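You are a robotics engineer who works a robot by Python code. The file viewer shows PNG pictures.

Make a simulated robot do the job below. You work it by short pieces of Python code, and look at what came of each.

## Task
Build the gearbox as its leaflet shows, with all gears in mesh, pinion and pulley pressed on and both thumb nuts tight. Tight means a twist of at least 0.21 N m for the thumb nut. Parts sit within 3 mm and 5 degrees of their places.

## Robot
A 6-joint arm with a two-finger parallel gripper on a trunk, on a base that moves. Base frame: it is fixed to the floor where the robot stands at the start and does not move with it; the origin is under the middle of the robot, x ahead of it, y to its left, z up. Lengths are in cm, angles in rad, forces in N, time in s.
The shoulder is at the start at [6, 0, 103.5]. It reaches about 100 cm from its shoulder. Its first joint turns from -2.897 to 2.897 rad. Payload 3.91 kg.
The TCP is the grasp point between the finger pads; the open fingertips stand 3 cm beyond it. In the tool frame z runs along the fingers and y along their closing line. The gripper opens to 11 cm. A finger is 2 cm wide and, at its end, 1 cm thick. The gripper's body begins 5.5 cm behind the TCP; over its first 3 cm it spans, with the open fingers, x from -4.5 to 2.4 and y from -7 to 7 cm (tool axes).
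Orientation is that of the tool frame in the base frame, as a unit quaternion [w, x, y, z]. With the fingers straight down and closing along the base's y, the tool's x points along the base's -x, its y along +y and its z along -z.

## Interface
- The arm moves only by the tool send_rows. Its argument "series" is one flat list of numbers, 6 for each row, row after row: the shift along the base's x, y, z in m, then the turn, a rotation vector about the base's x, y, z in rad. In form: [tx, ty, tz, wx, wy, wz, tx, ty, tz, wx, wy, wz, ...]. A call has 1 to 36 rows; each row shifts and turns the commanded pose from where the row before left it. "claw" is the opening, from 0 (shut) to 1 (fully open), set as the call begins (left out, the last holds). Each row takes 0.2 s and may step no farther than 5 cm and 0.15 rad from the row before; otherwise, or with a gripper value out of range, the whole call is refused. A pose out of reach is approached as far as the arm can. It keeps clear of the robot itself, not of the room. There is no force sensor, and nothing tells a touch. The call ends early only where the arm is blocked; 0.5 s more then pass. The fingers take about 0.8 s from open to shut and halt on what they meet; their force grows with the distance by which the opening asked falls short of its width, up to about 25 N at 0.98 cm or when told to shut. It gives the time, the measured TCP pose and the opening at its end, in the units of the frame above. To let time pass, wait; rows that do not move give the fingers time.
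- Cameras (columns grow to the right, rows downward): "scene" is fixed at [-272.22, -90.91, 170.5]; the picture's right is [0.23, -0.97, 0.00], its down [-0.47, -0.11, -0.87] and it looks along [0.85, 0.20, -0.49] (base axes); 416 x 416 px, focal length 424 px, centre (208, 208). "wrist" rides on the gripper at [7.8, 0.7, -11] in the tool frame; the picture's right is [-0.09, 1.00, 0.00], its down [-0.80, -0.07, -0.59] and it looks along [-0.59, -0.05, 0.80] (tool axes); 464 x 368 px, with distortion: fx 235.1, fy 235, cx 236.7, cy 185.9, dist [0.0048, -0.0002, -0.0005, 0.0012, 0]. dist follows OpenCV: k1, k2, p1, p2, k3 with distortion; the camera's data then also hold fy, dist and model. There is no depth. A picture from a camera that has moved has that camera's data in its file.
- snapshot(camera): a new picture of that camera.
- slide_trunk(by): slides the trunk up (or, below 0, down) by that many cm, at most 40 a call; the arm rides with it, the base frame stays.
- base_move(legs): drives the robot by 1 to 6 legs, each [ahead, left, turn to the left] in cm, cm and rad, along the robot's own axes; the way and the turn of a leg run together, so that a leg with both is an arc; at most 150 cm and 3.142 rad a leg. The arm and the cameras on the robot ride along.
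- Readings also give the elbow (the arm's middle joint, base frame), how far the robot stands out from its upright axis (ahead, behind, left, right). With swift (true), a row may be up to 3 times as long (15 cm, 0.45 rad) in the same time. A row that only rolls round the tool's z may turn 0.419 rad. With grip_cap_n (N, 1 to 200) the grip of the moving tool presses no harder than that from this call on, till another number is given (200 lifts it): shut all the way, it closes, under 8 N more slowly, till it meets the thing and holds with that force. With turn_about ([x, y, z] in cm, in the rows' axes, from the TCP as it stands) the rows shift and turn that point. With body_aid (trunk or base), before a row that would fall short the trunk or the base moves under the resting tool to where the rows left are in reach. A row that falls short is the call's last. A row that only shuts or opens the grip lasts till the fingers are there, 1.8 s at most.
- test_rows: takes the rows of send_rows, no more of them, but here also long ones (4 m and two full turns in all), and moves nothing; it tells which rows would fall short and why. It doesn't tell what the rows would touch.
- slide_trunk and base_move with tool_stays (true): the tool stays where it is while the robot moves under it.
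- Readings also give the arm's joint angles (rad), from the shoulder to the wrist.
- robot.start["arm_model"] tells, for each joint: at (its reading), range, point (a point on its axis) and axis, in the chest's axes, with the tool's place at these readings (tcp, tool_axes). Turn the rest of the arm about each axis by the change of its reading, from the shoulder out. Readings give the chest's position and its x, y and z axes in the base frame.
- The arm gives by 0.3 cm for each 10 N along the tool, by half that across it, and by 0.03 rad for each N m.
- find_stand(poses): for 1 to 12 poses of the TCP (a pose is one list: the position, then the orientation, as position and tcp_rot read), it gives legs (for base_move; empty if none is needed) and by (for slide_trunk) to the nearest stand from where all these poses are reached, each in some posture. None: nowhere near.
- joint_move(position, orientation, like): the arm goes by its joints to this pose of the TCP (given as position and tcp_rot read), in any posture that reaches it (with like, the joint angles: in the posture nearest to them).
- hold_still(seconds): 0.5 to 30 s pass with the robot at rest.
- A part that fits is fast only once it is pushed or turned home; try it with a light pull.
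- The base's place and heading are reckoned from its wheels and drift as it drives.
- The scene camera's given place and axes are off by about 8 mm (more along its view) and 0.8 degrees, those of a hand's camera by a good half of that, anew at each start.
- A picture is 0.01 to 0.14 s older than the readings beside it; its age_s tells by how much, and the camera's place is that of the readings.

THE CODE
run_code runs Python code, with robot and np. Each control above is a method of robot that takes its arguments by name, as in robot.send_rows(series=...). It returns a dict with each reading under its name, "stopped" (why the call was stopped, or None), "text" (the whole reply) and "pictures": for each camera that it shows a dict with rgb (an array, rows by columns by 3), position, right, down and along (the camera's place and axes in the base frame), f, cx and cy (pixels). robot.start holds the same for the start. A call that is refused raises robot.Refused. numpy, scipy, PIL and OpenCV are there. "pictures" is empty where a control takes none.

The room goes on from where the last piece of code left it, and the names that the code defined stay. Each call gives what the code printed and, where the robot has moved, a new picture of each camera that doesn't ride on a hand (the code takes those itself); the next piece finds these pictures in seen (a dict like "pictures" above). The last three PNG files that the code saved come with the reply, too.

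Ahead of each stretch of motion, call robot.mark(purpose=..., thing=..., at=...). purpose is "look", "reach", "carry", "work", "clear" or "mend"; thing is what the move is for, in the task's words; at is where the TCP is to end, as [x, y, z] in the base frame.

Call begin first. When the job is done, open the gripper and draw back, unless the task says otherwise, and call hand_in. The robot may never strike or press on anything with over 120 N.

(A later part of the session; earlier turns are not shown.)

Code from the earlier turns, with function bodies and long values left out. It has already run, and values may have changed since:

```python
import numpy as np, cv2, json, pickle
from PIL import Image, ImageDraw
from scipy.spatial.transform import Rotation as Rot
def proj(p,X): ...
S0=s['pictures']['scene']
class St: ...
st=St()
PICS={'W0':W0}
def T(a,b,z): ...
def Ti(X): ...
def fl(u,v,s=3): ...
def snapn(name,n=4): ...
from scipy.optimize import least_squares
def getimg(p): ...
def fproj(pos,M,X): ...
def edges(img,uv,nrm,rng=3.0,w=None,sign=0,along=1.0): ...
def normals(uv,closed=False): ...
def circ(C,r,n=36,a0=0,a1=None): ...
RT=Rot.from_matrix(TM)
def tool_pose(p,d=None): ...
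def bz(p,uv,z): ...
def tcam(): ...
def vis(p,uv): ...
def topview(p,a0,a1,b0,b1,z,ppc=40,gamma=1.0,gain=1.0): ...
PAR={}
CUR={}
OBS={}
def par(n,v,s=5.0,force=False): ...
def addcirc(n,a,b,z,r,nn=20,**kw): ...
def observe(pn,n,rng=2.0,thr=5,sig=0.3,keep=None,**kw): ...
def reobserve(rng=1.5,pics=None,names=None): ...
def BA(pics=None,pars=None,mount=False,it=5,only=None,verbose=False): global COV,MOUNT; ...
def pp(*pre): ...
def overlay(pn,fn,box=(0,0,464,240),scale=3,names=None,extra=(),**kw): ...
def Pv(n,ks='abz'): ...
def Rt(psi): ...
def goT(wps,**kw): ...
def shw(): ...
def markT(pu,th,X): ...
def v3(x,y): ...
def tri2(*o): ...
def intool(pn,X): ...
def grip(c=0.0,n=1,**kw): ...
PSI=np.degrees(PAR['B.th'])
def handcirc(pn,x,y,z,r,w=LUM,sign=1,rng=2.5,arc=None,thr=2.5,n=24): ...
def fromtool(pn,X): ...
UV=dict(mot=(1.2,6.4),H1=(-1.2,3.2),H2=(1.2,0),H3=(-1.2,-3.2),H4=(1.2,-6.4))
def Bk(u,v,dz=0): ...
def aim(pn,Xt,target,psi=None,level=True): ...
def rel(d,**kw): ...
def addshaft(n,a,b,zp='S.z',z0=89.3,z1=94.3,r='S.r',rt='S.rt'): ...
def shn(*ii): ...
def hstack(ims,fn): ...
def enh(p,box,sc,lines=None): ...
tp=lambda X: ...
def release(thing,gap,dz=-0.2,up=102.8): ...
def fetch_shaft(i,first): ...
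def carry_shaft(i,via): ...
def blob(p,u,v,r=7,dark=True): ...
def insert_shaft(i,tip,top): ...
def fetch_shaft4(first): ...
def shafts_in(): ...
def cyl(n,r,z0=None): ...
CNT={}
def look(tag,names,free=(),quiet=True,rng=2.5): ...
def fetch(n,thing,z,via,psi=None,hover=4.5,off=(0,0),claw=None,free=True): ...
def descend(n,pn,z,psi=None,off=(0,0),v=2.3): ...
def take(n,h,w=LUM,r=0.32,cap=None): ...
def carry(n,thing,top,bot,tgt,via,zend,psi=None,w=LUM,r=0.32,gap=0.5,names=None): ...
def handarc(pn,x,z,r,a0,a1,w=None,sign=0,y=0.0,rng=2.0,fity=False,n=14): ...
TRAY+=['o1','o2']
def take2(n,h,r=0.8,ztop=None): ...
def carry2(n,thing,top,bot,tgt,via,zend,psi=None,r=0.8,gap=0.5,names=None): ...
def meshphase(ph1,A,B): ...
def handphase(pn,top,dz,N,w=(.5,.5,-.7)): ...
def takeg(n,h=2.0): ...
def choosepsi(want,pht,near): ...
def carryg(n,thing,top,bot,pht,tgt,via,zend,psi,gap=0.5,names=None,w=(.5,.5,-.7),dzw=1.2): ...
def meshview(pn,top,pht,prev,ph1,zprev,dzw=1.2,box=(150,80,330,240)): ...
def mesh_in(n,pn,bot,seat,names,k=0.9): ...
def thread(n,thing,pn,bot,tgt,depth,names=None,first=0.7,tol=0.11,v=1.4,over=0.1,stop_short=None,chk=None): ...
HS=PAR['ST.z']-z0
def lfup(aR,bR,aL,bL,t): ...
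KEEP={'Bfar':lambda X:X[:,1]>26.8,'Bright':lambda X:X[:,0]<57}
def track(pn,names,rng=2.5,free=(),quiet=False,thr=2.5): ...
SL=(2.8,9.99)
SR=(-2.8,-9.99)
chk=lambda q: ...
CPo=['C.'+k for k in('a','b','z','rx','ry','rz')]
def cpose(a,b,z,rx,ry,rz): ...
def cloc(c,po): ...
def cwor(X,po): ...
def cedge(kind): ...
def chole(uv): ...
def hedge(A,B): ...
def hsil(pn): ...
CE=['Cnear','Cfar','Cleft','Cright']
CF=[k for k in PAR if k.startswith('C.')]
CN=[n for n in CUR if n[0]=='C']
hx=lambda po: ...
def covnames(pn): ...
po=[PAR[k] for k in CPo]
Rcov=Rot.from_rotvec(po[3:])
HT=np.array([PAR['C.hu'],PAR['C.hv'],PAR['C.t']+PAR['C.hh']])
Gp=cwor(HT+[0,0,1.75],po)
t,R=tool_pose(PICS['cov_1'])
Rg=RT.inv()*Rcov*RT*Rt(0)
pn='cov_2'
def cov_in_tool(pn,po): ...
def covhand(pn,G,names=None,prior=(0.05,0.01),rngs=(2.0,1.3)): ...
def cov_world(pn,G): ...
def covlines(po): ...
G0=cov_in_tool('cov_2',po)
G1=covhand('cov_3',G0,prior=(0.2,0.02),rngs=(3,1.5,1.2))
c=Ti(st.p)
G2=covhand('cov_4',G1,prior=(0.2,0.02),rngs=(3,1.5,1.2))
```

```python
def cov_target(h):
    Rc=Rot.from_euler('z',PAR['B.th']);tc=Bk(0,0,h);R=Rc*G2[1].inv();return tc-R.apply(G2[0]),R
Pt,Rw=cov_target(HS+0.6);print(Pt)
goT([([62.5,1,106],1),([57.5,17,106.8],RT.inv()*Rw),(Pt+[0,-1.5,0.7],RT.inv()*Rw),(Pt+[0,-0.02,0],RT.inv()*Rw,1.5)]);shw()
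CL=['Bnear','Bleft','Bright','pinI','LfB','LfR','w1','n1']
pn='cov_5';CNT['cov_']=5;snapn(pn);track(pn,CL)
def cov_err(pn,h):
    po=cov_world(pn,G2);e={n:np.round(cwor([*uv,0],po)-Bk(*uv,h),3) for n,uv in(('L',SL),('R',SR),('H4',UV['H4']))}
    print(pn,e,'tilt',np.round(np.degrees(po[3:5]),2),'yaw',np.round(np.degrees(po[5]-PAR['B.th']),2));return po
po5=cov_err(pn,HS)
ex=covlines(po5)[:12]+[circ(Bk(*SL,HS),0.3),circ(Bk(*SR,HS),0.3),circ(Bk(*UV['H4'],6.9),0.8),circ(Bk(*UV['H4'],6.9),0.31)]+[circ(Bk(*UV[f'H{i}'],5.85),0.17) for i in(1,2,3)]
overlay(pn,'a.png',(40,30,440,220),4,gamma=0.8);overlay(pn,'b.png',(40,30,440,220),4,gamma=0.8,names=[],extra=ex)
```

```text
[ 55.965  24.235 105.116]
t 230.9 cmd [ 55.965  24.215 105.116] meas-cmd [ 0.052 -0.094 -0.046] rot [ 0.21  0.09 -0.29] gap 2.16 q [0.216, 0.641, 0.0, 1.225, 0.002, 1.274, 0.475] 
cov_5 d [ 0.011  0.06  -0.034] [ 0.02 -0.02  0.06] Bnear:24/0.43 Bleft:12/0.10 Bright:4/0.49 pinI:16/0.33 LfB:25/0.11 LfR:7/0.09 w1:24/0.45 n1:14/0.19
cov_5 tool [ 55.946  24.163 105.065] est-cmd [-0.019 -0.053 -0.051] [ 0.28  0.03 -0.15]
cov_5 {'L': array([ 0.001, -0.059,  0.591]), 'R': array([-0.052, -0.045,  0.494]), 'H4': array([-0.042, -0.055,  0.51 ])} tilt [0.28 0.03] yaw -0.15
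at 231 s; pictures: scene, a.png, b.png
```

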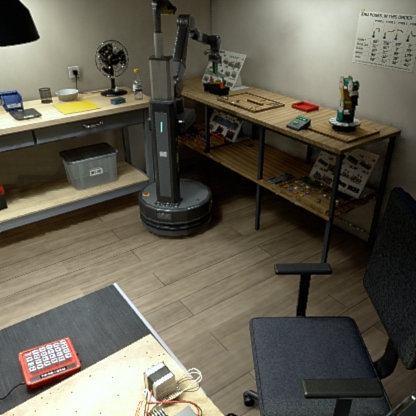

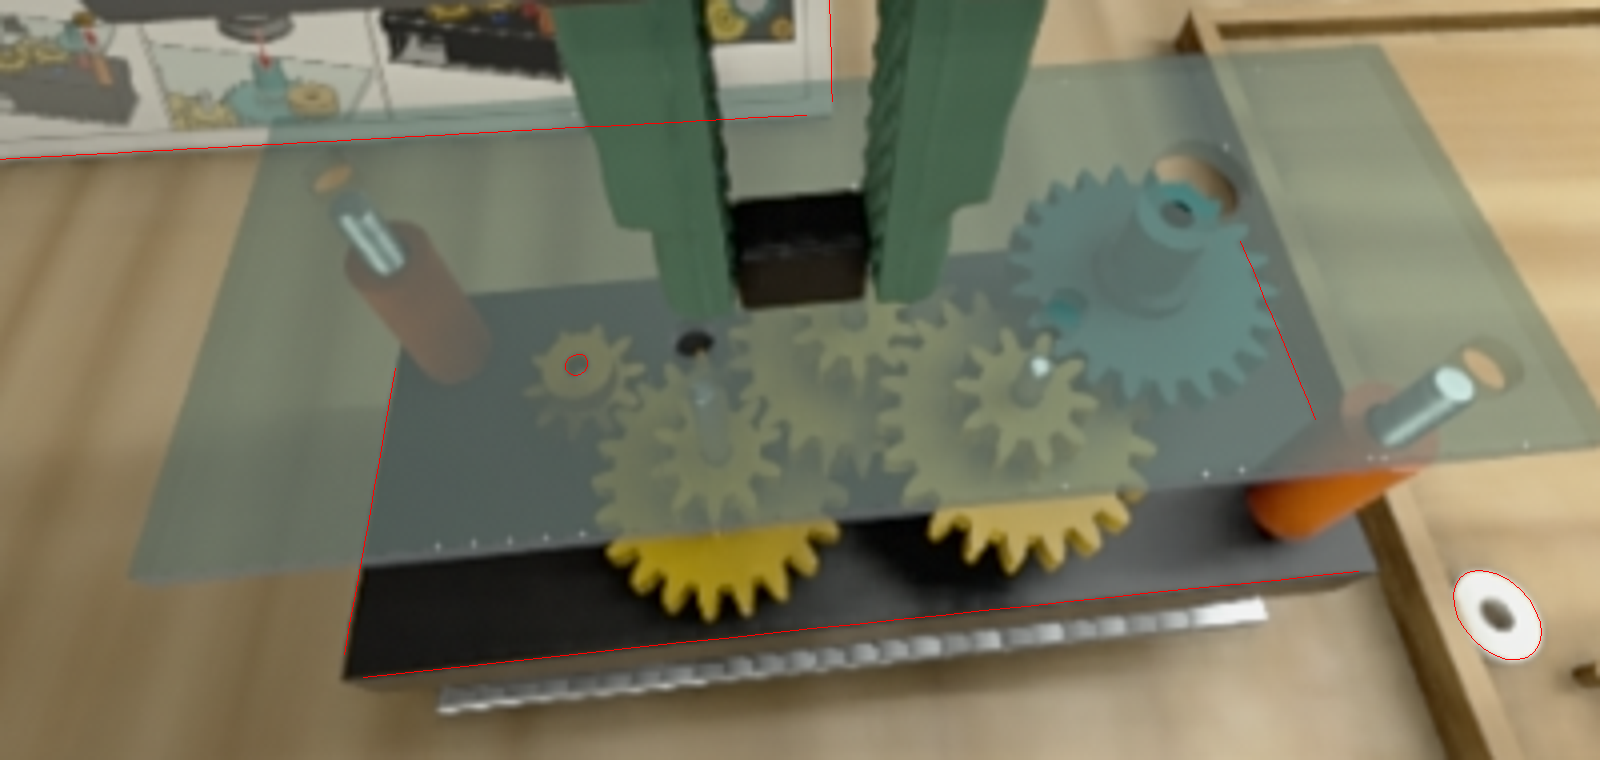

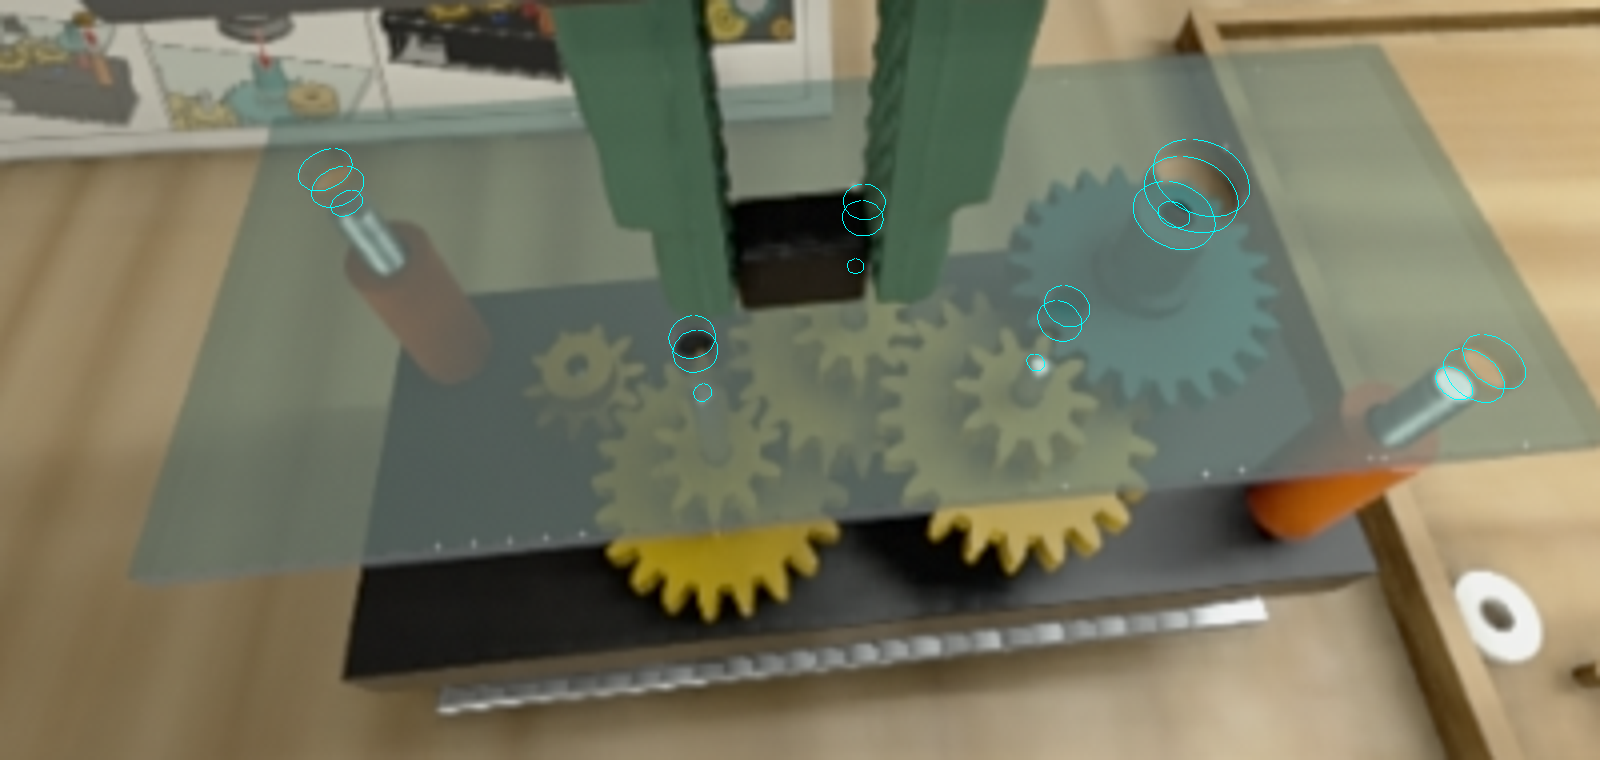

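```python
Q=Bk(*UV['H4'],6.9);addcirc('tI',Q[0],Q[1],Q[2],0.32,16,w=[0,.5,.5],sign=1);par('tI.z',Q[2],0.03,force=True)
for q in['o1_4','cov_5']:
    for i in range(2):
        observe(q,'tI',2,thr=2);BA([],['tI.a','tI.b','tI.r'],only=[q])
    print(q,Pv('tI')-Q,PAR['tI.r'])
BA([],['tI.a','tI.b','tI.z','tI.r']);print(Pv('tI')-Q)
hstack([overlay('o1_4',None,(10,110,60,150),14,names=['tI'],extra=[circ(Pv('tI'),0.8)]),overlay('cov_5',None,(120,148,170,188),14,names=['tI'],extra=[circ(Pv('tI'),0.8)])],'a.png')
```

```text
o1_4 [ 0.035 -0.029  0.   ] 0.2991588208009209
cov_5 [ 0.01  -0.062  0.   ] 0.33048373664842884
[ 0.038 -0.064 -0.029]
at 231 s; pictures: a.png
```

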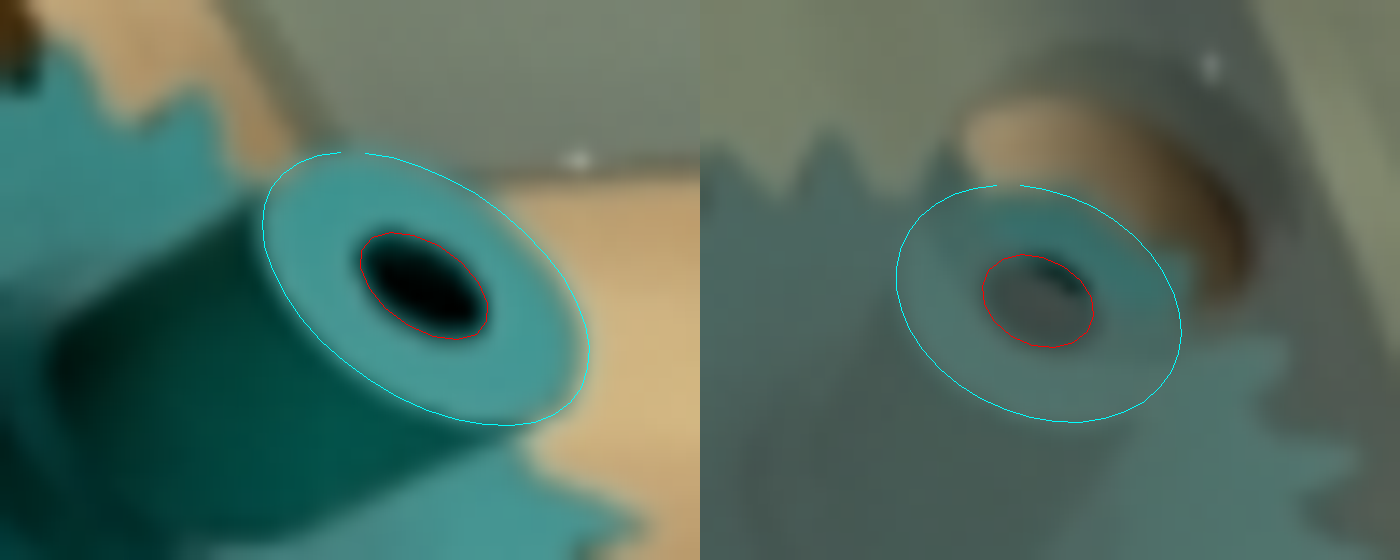

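```python
CL=['Bnear','Bleft','pinI','LfB','LfR','w1','n1','stRT']
def cov_step(pn,h,k=0.7,kr=0.7,v=0.35,off=(0.01,-0.02)):
    p=PICS[pn];t,R=tool_pose(p);Pt,Rw=cov_target(h);Pt=Pt+[*off,0];d=Pt-t
    Rn=RT.inv()*Rot.from_rotvec(kr*(Rw*R.inv()).as_rotvec())*RT*st.R
    goT([(Ti(st.p)+d*[k,k,1],Rn)],v=v);shw()
    pn=look('cov_',CL);cov_err(pn,5.0);return pn
markT('work','cover',cov_target(5.0)[0])
pn=cov_step('cov_5',HS+0.15,v=1)
```

```text
t 231.7 cmd [ 55.986  24.252 104.717] meas-cmd [ 0.01  -0.228 -0.047] rot [0.01 0.2  0.07] gap 2.16 q [0.215, 0.648, 0.0, 1.229, -0.003, 1.269, 0.471] 
cov_6 {'L': array([-0.004, -0.132,  2.358]), 'R': array([ 0.054, -0.146,  2.413]), 'H4': array([ 0.044, -0.135,  2.396])} tilt [-0.12  0.13] yaw 0.17
at 232 s; pictures: scene
```

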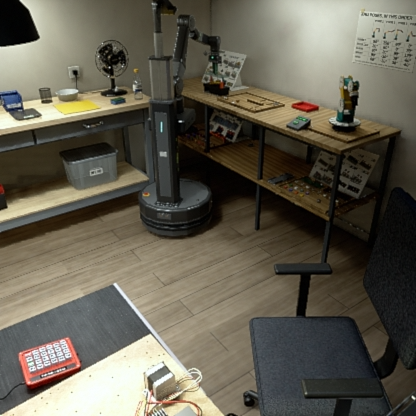

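```python
pn=cov_step(pn,HS+0.03,k=0.8,kr=0.4,v=1)
```

```text
t 232.2 cmd [ 55.969  24.34  104.594] meas-cmd [-0.058 -0.126  0.006] rot [-0.04  0.25  0.14] gap 2.16 q [0.211, 0.646, 0.0, 1.232, -0.003, 1.264, 0.475] 
cov_7 {'L': array([-0.134,  0.005,  2.228]), 'R': array([-0.083, -0.008,  2.3  ]), 'H4': array([-0.092,  0.002,  2.281])} tilt [-0.18  0.1 ] yaw 0.15
at 232 s; pictures: scene
```

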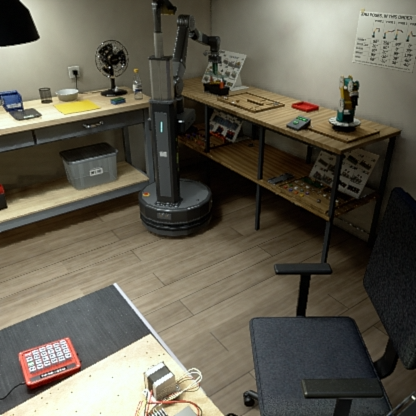

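```python
c=Ti(st.p);goT([(c+[0.085,-0.015,0],None),(c+[0.085,-0.015,-0.28],None)],v=0.3);shw()
pn=look('cov_',CL);cov_err(pn,5.0);G=covhand(pn,G2,names=CE)
```

```text
t 232.9 cmd [ 56.054  24.325 104.314] meas-cmd [-0.047 -0.068 -0.014] rot [-0.04  0.25  0.14] gap 2.16 q [0.213, 0.653, 0.0, 1.23, -0.003, 1.262, 0.473] 
cov_8 {'L': array([0.011, 0.001, 1.976]), 'R': array([ 0.056, -0.01 ,  2.055]), 'H4': array([ 0.047, -0.002,  2.034])} tilt [-0.19  0.13] yaw 0.13
cov_8 cover moved in hand [0.    0.002 0.001] [-0.027 -0.19  -0.048] Cnear:23/-0.05 Cfar:18/0.08 Cleft:14/0.08 Cright:14/-0.04
at 233 s; pictures: scene
```

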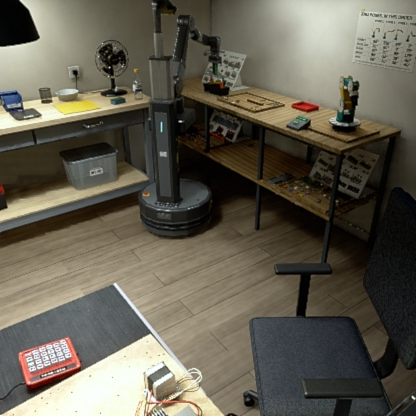

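```python
rel([-0.01,-0.01,-0.5],v=0.25)
pn=look('cov_',CL);po=cov_err(pn,5.0);G=covhand(pn,G2,names=CE)
t,R=tool_pose(PICS[pn]);dz=t[2]-Ti(st.p)[2];tilt=np.degrees((G2[1].inv()*G[1]).magnitude());print(dz,tilt)
if dz<0.15 and tilt<0.6:
    rel([0,0,-1.0],v=0.25)
    pn=look('cov_',CL);po=cov_err(pn,5.0);G=covhand(pn,G2,names=CE)
    t,R=tool_pose(PICS[pn]);dz=t[2]-Ti(st.p)[2];print(dz)
overlay(pn,'a.png',(40,30,440,220),4,gamma=0.8,names=[])
```

```text
t 233.8 cmd [ 56.044  24.315 103.814] meas-cmd [ 0.034 -0.05  -0.004] rot [-0.04  0.25  0.14] gap 2.16 q [0.213, 0.656, 0.0, 1.237, -0.003, 1.25, 0.473] 
cov_9 {'L': array([ 0.021, -0.022,  1.495]), 'R': array([ 0.069, -0.034,  1.583]), 'H4': array([ 0.06 , -0.025,  1.559])} tilt [-0.21  0.16] yaw 0.14
cov_9 cover moved in hand [ 0.001 -0.008 -0.004] [ 0.056 -0.228 -0.024] Cnear:23/-0.07 Cfar:18/0.12 Cleft:14/0.07 Cright:14/-0.04
0.005109589962060568 0.23607038968553562
t 235.1 cmd [ 56.044  24.315 102.814] meas-cmd [ 0.01  -0.176  0.096] rot [-0.15  0.21  0.03] gap 2.16 q [0.215, 0.667, 0.0, 1.25, -0.003, 1.229, 0.475] 
cov_10 {'L': array([ 0.056, -0.043,  0.553]), 'R': array([ 0.069, -0.046,  0.634]), 'H4': array([ 0.066, -0.043,  0.612])} tilt [-0.19  0.14] yaw 0.04
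cov_10 cover moved in hand [0.003 0.045 0.013] [-0.346 -0.119 -0.112] Cnear:20/0.00 Cfar:19/0.03 Cleft:14/0.02 Cright:14/-0.02
0.05943658009466901
at 235 s; pictures: scene, a.png
```

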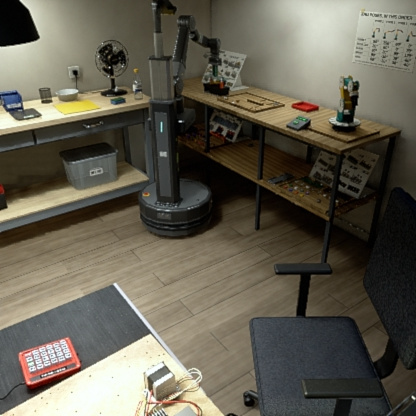

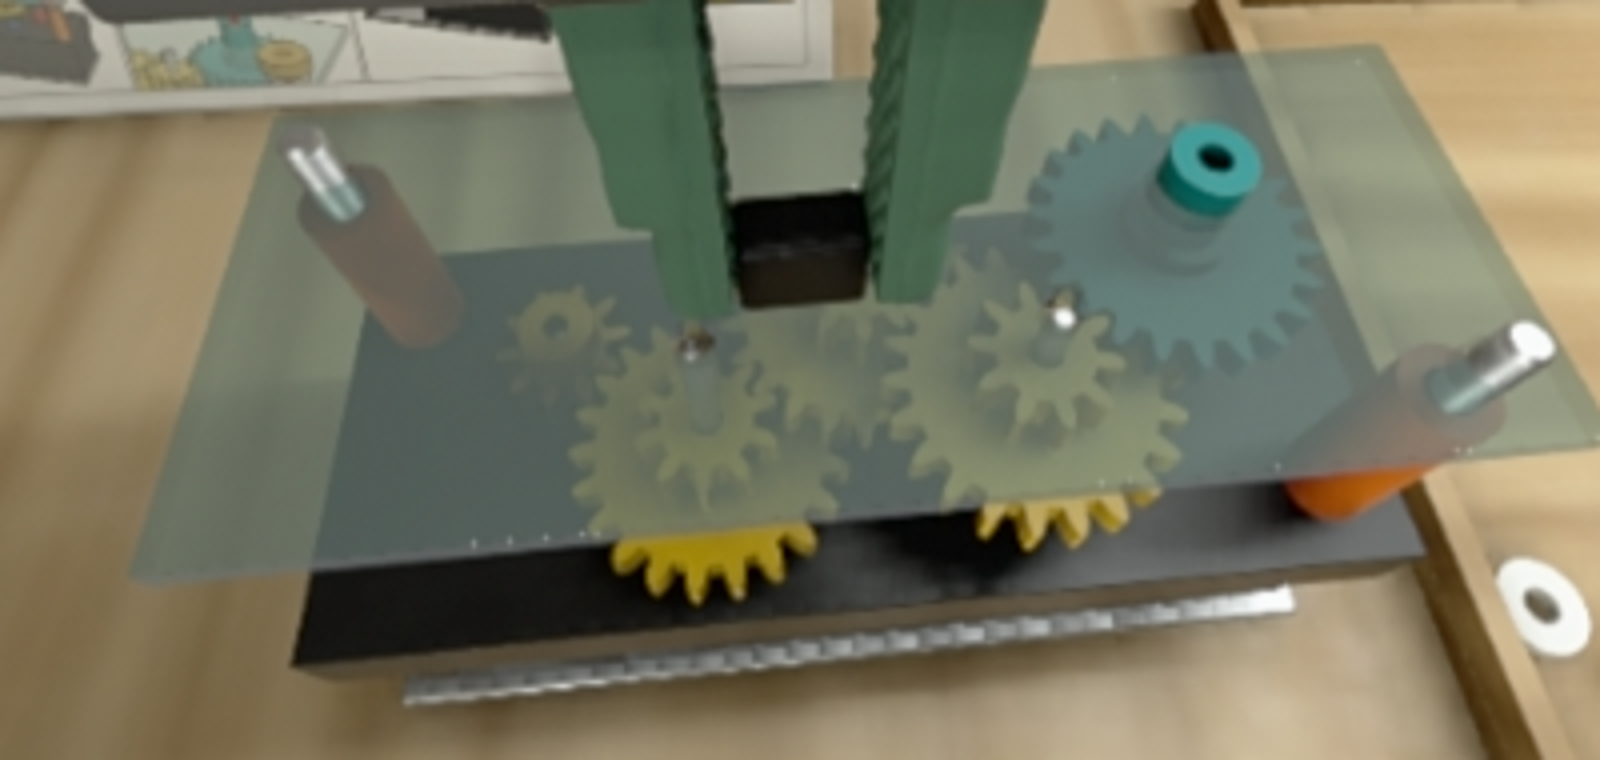

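```python
rel([-0.04,0.03,-0.75],v=0.25)
pn=look('cov_',CL);po=cov_err(pn,5.0);G=covhand(pn,G2,names=CE);po=cov_world(pn,G)
print({n:np.round(cwor([*uv,0],po)-Bk(*uv,5.0),3) for n,uv in(('L',SL),('R',SR))})
t,R=tool_pose(PICS[pn]);print(t-Ti(st.p))
overlay(pn,'a.png',(20,30,440,220),4,gamma=0.8,names=[])
```

```text
t 236.1 cmd [ 56.004  24.345 102.064] meas-cmd [ 0.093 -0.117  0.316] rot [ 0.19 -0.03  0.14] gap 2.16 q [0.213, 0.672, 0.0, 1.258, -0.002, 1.21, 0.475] 
cov_11 {'L': array([0.012, 0.06 , 0.063]), 'R': array([0.055, 0.049, 0.041]), 'H4': array([0.047, 0.057, 0.051])} tilt [ 0.04 -0.11] yaw 0.12
cov_11 cover moved in hand [-0.     0.022  0.007] [-0.118 -0.131 -0.086] Cnear:18/-0.03 Cfar:17/0.08 Cleft:14/0.03 Cright:12/-0.02
{'L': array([0.027, 0.077, 0.042]), 'R': array([0.04 , 0.074, 0.048])}
[-0.016 -0.06   0.273]
at 236 s; pictures: scene, a.png
```

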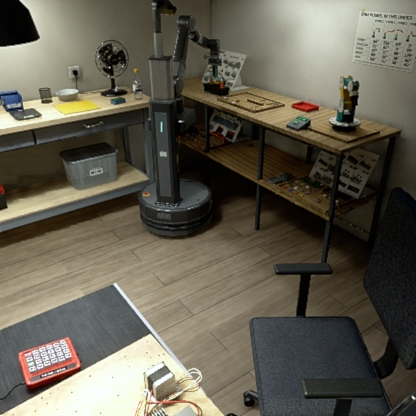

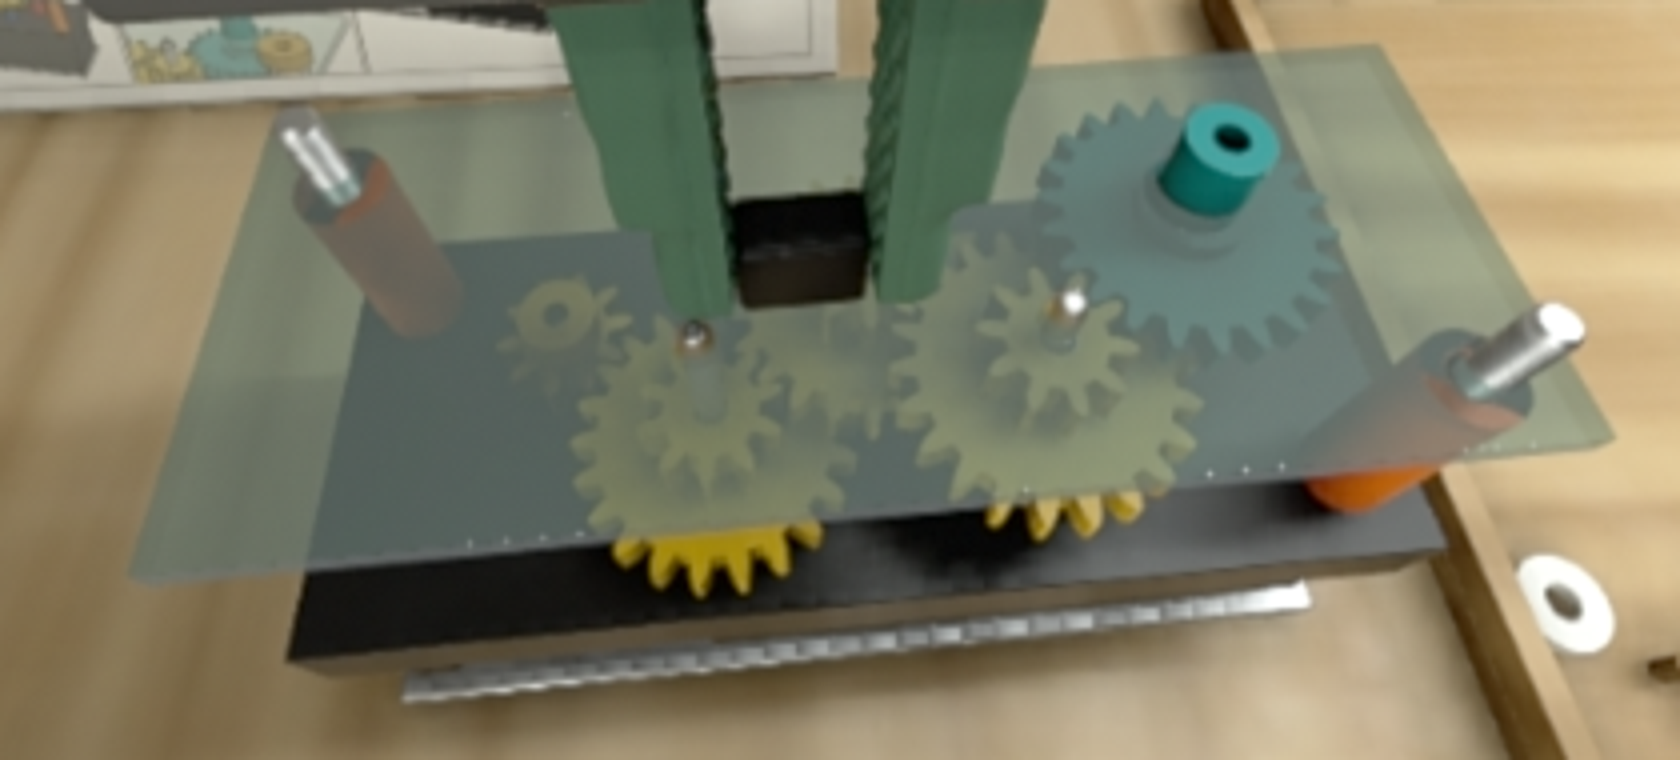

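```python
c1,e=tri2(('red_1',v3(178,531)),('red_2',v3(38,486)),('T1',fl(152,1098)));print('inner top corner',c1,e)
zr=c1[2]
for q,pts in[('gA_2',[(240,80),(252,400),(264,700)]),('red_2',[(222,75),(130,285),(40,484)])]:
    for uv in pts: print(q,bz(PICS[q],v3(*uv),zr))
for uv in[(300,469),(800,447),(1300,428)]: print('near rim',bz(PICS['red_2'],v3(*uv),zr))
for n,o in dict(p1=[('red_1',v3(355,361)),('red_2',v3(281,286)),('gA_2',v3(492,700)),('S4d',v3(1170,634))],p2=[('red_1',v3(517,355)),('gA_2',v3(753,579)),('gA_1',v3(730,607))],p3=[('gA_2',v3(970,474)),('gA_1',v3(902,523)),('teal_2',v3(83,350))]).items(): print(n,tri2(*o))
topview(PICS['gA_1'],45,56,-12,9,88.23,60).save('a.png')
topview(PICS['gA_2'],48,56,-12,9,87.36,60).save('b.png')
```

```text
inner top corner [46.038  6.734 88.069] [0.011627962201050872, 0.06304720477931647, 0.06512799211593294]
gA_2 [65.509  6.485 88.069]
gA_2 [56.473  6.645 88.069]
gA_2 [51.535  6.708 88.069]
red_2 [56.633  6.781 88.069]
red_2 [50.175  6.748 88.069]
red_2 [46.032  6.769 88.069]
near rim [45.984  1.976 88.069]
near rim [45.783 -7.691 88.069]
near rim [ 45.546 -17.797  88.069]
p1 (array([50.139,  3.542, 87.803]), [0.003952309699096607, 0.05018704480165089, 0.049296625921347766, 0.021492400109932804])
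p2 (array([50.072, -0.945, 87.713]), [0.002553714452384456, 0.01523100657990399, 0.014565957324741181])
p3 (array([50.008, -5.41 , 87.803]), [0.005786755158461674, 0.003744529587091843, 0.00825132240944886])
at 236 s; pictures: a.png, b.png
```

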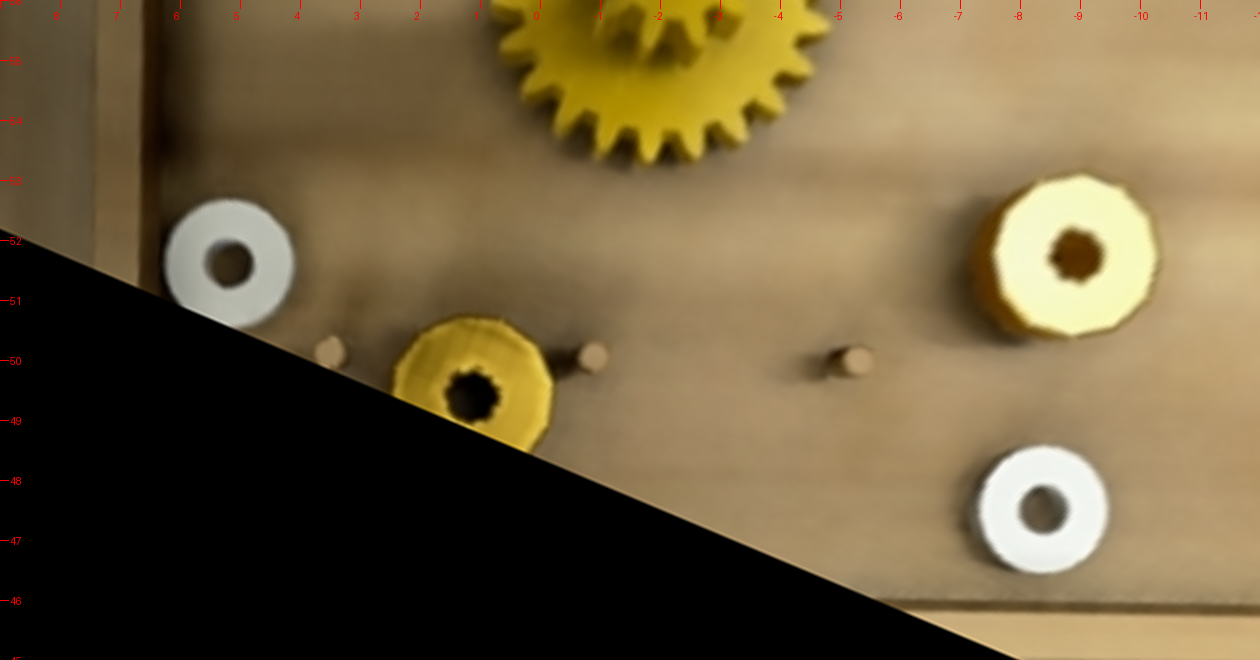

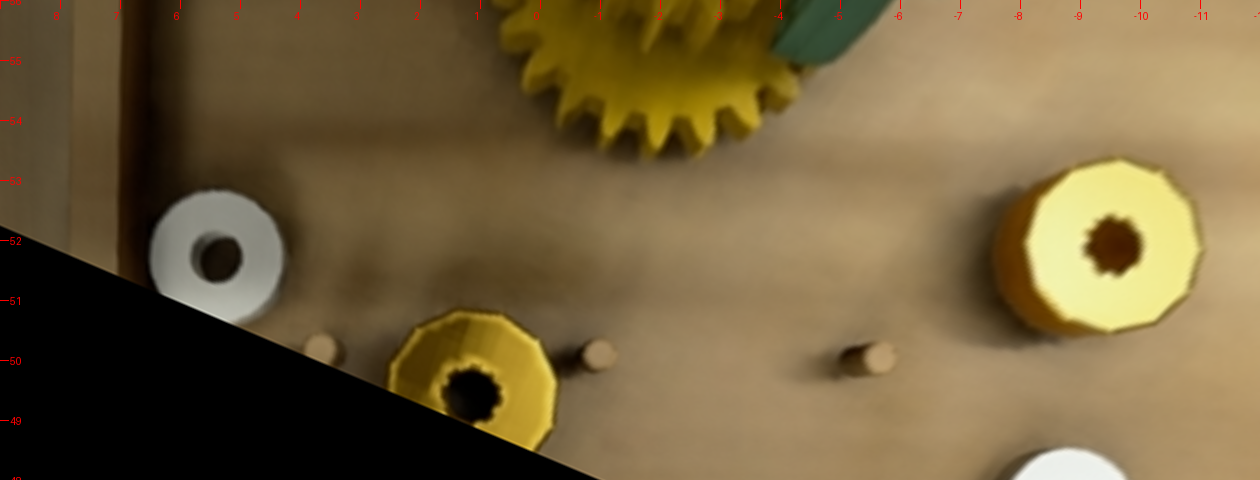

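```python
release('cover',3.1,dz=0.2);c=Ti(st.p)
goT([([c[0],c[1],104.8],None,2.6)])
for k in list(OBS):
    if k[1][0]=='C': OBS.pop(k)
for k,v in zip(CPo,po): par(k,v,0.1 if k[2] in 'abz' else 0.003,force=True)
pn=look('cov_',CL,quiet=False)
for n in covnames(pn): observe(pn,n,2,thr=3)
Q=Bk(*UV['H4'],6.87);observe(pn,'tI',2.5,thr=3);[OBS.pop((q,'tI'),None) for q in('o1_4','cov_5')];par('tI.z',Q[2],0.001,force=True)
for i in range(2): BA([pn],CPo+['tI.a','tI.b']);reobserve(1.5,[pn])
po=[PAR[k] for k in CPo];print({n:np.round(cwor([*uv,0],po)-Bk(*uv,5.0),3) for n,uv in(('L',SL),('R',SR))},Pv('tI')-Q)
overlay(pn,'c.png',gamma=0.8)
pn=fetch('w1','first washer',89.97,[([55,15,105],20),([52.5,6.5,101],65)],psi=89,off=(0,-0.1),claw=3.0,hover=4.5)
```

```text
cov_12 d [ 0.025 -0.063  0.02 ] [ 0.02 -0.03  0.  ] Bnear:24/0.34 Bleft:12/0.10 pinI:16/0.28 LfB:24/0.14 LfR:6/0.08 w1:24/0.45 n1:10/0.22 stRT:12/0.14
cov_12 tool [ 55.934  24.336 104.842] est-cmd [-0.069 -0.009  0.042] [0.2  0.06 0.07]
{'L': array([0.015, 0.064, 0.09 ]), 'R': array([0.043, 0.057, 0.014])} [ 0.02  -0.058  0.   ]
t 241.2 cmd [51.785  5.191 94.47 ] meas-cmd [-0.104 -0.09   0.05 ] rot [-0.15 -0.05  0.12] gap 3.06 q [0.545, 0.63, 0.0, 1.604, -0.003, 0.906, -1.389] 
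w1_1 d [ 0.036  0.031 -0.033] [ 0.01 -0.    0.02] n1:16/0.23 w1:24/0.15
w1_1 tool [51.736  5.1   94.459] est-cmd [-0.049 -0.091 -0.011] [-0.13 -0.03  0.12]
at 241 s; pictures: scene, c.png, b.png
```

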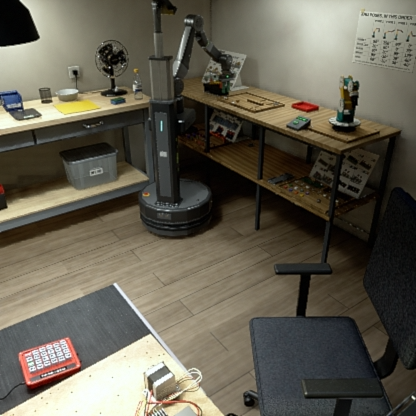

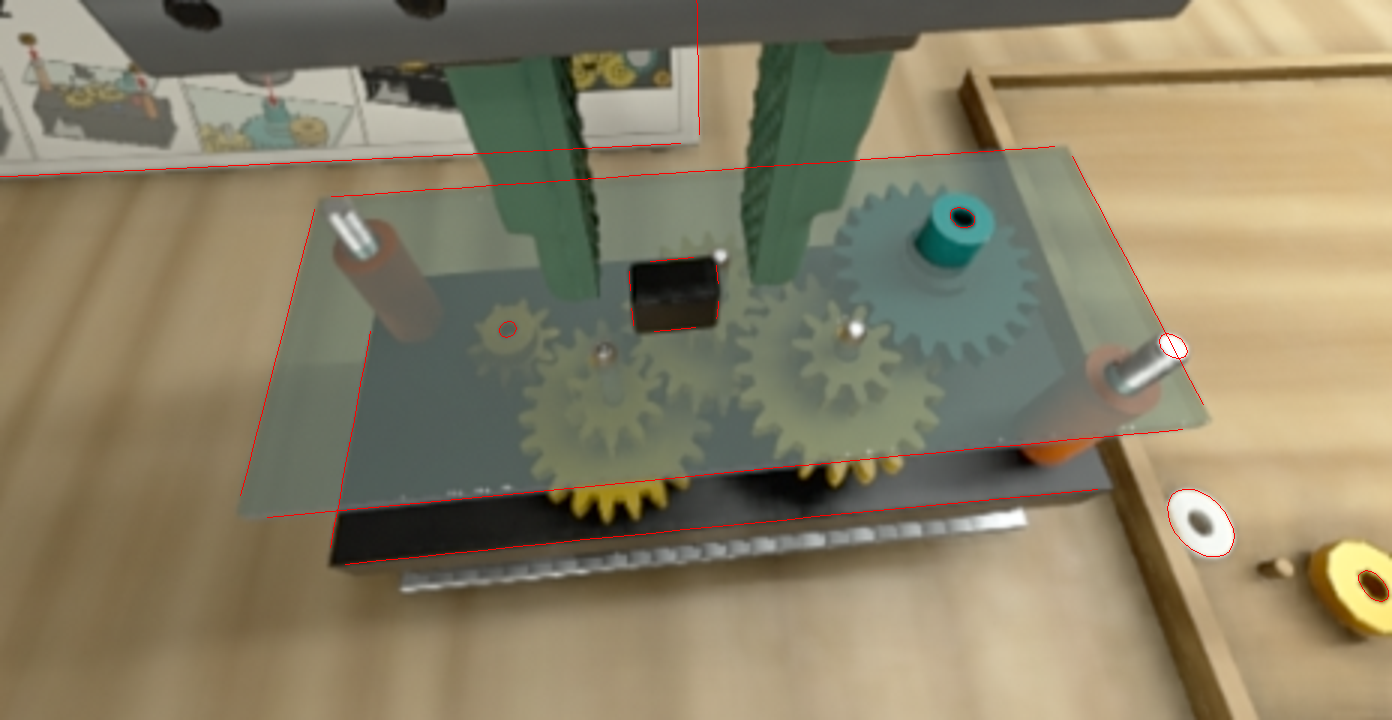

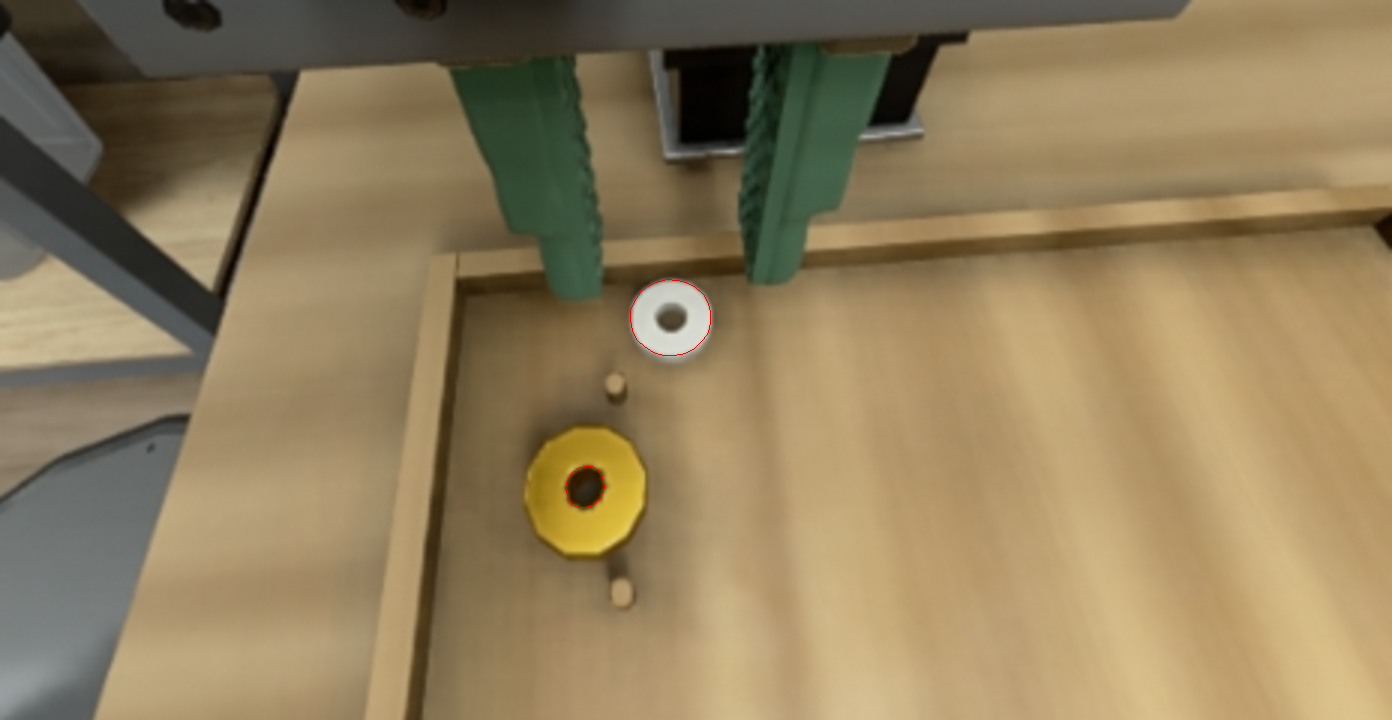

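```python
acc=np.mean([robot.snapshot(camera='scene')['pictures']['scene']['rgb'].astype(float) for i in range(4)],0)
im=Image.fromarray(np.clip((acc/255)**0.6*255,0,255).astype(np.uint8)).crop((190,40,270,115)).resize((1120,1050),Image.BICUBIC);d=ImageDraw.Draw(im)
t,R=tool_pose(PICS[pn])
for X in [[[-4.5,y,-5.5],[2.4,y,-5.5],[2.4,y,-8.5],[-4.5,y,-8.5],[-4.5,y,-5.5]] for y in(-7,7)]+[[[0,0,3],[0,0,-20]]]:
    uv=proj(S0,[T(*(t+R.apply(x))) for x in X]);d.line([((u+.5-190)*14,(v+.5-40)*14) for u,v in uv],fill='red')
im.save('a.png')
```

```text
at 241 s; pictures: a.png
```

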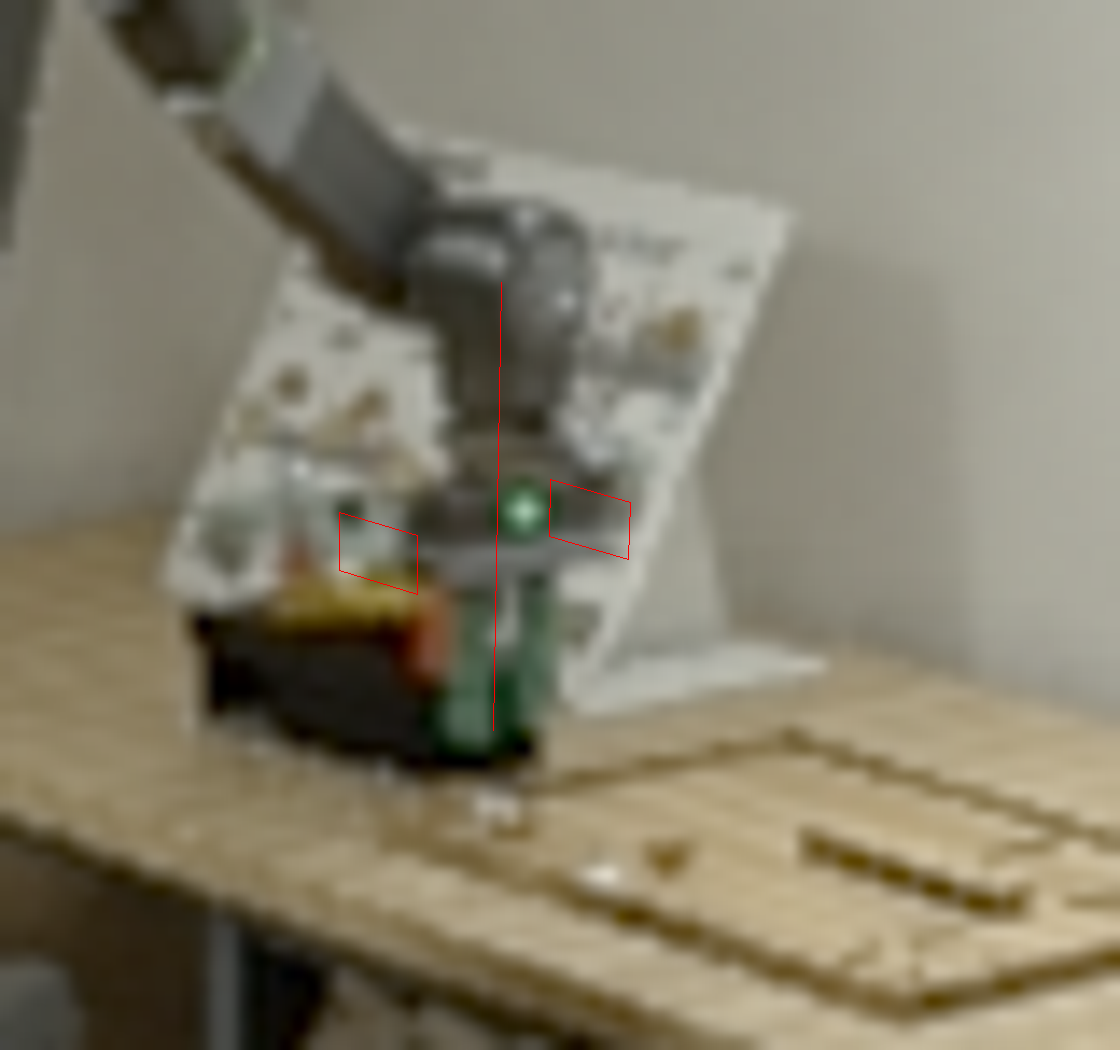

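```python
P,R=aim(pn,[0,0,0],[*(Pv('w1','ab')+[0,-0.12]),89.97],89);c=Ti(st.p)
goT([([P[0],P[1],P[2]+1.0],R,1.8),(P,R,0.5)]);shw()
pn=look('w1_',TRAY,quiet=False);print(intool(pn,Pv('w1')));overlay(pn,'a.png')
```

```text
t 242.4 cmd [51.761  5.363 89.981] meas-cmd [-0.012 -0.125 -0.001] rot [-0.23  0.02  0.13] gap 3.06 q [0.539, 0.712, 0.0, 1.632, -0.003, 0.796, -1.382] 
w1_2 d [-0.002  0.04   0.029] [ 0.01 -0.    0.  ] n1:16/0.37 w1:24/0.25
w1_2 tool [51.723  5.278 89.983] est-cmd [-0.038 -0.084  0.002] [-0.2  -0.    0.12]
[-0.116  0.012  2.615]
at 242 s; pictures: scene, a.png
```

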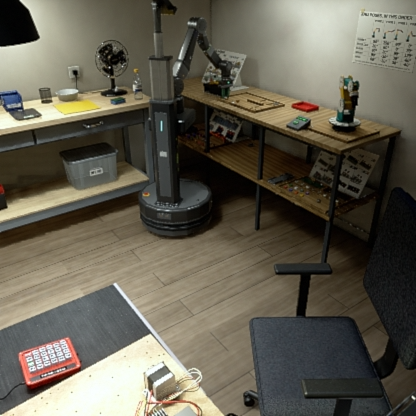

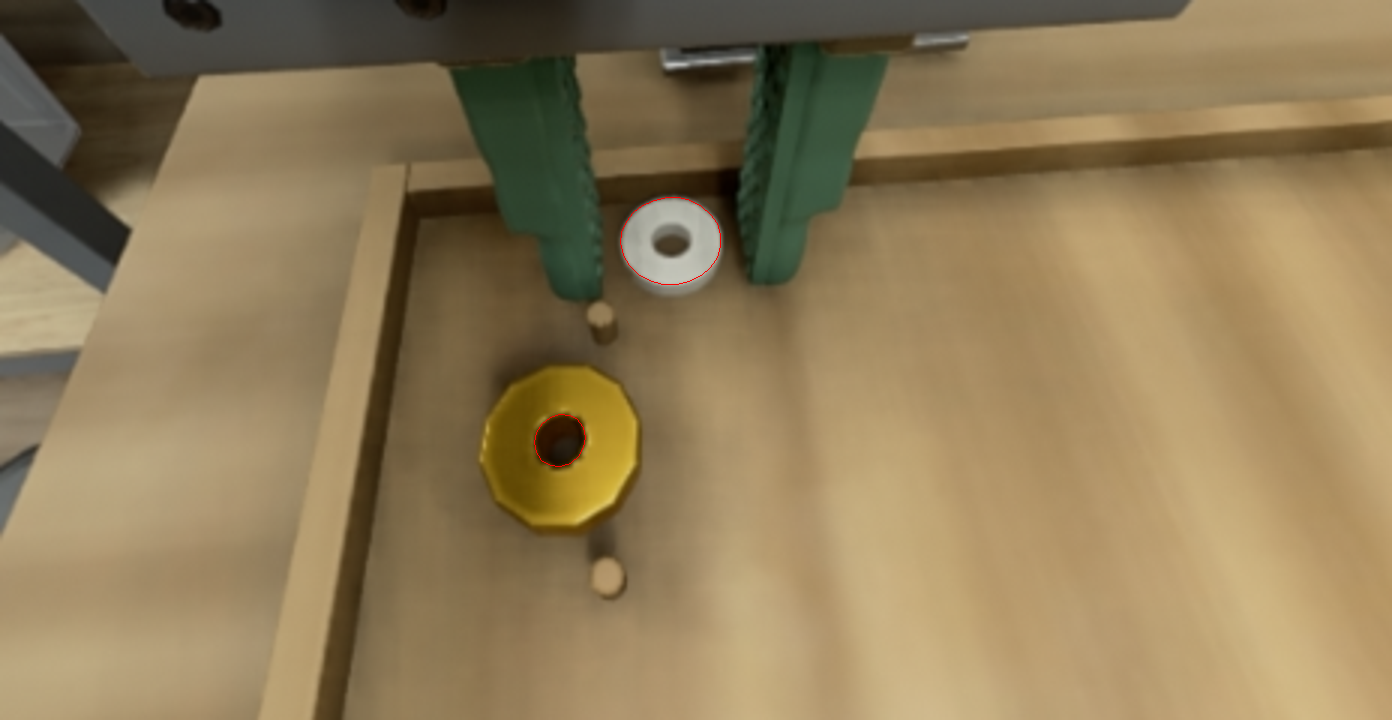

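```python
top,bot=take2('w1',0.5,r=1.1)
c=Ti(st.p);tgt=Bk(*SR,HS)
KEEP['Cright']=lambda X:X[:,0]>55
RL=['Bnear','pinI','LfB','LfR','n1','tI','Cnear','Cfar','Cleft','Cright']+hsil('teal_4')
pn=carry2('w1','first washer',top,bot,tgt,[([c[0],c[1],92.5],None,1.3),([c[0],c[1],97],None),([52.4,7.5,103],45),([53.5,11.5,104.6],8)],101.6,psi=PSI,r=1.1,names=RL[:9]+['Cright'])
handcirc(pn,*top,0.43);print(handarc(pn,top[0],top[2],1.1,-50,50,fity=True))
overlay(pn,'b.png',(195,105,285,185),10,gamma=0.8,extra=[circ(fromtool(pn,top),1.1),circ(fromtool(pn,top),0.43),circ(tgt,0.3)])
```

```text
t 243.1 cmd [51.761  5.363 89.981] meas-cmd [-0.011 -0.111 -0.041] rot [-0.02 -0.08  0.13] gap 2.08 q [0.541, 0.712, 0.0, 1.632, 0.002, 0.794, -1.388] 
w1_3 d [ 0.009  0.034 -0.016] [ 0. -0. -0.] n1:16/0.38
w1_3 tool [51.741  5.288 89.979] est-cmd [-0.02  -0.075 -0.003] [ 0.02 -0.11  0.15]
expected [-0.097  0.035  2.611] arc [-0.146 -0.013 14.     0.068]
t 246.8 cmd [ 53.647  12.701 103.767] meas-cmd [-0.017 -0.069  0.203] rot [-0.04  0.11 -0.03] gap 2.07 q [0.401, 0.545, 0.0, 1.422, 0.0, 1.176, 0.283] 
w1_4 d [ 0.039 -0.025 -0.143] [0.   0.09 0.03] Bnear:21/0.35 pinI:16/0.43 LfB:19/0.68 n1:16/0.17 Cnear:15/0.15 Cfar:21/0.14 Cright:7/0.10
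w1_4 tool [ 53.602  12.668 103.788] est-cmd [-0.045 -0.033  0.021] [-0.02  0.15  0.01]
top [-0.121  0.     2.611] [-0.137 -0.007 14.     0.2  ] bot [-0.12   0.     3.111] [-0.13  -0.002 14.     0.31 ]
w1_4 part-target [-0.002 -0.204  0.521]
hand w1_4 [-0.129 -0.004  0.45 ] 19 0.08
[-0.144 -0.005 11.     0.064]
at 247 s; pictures: scene, a.png, b.png
```

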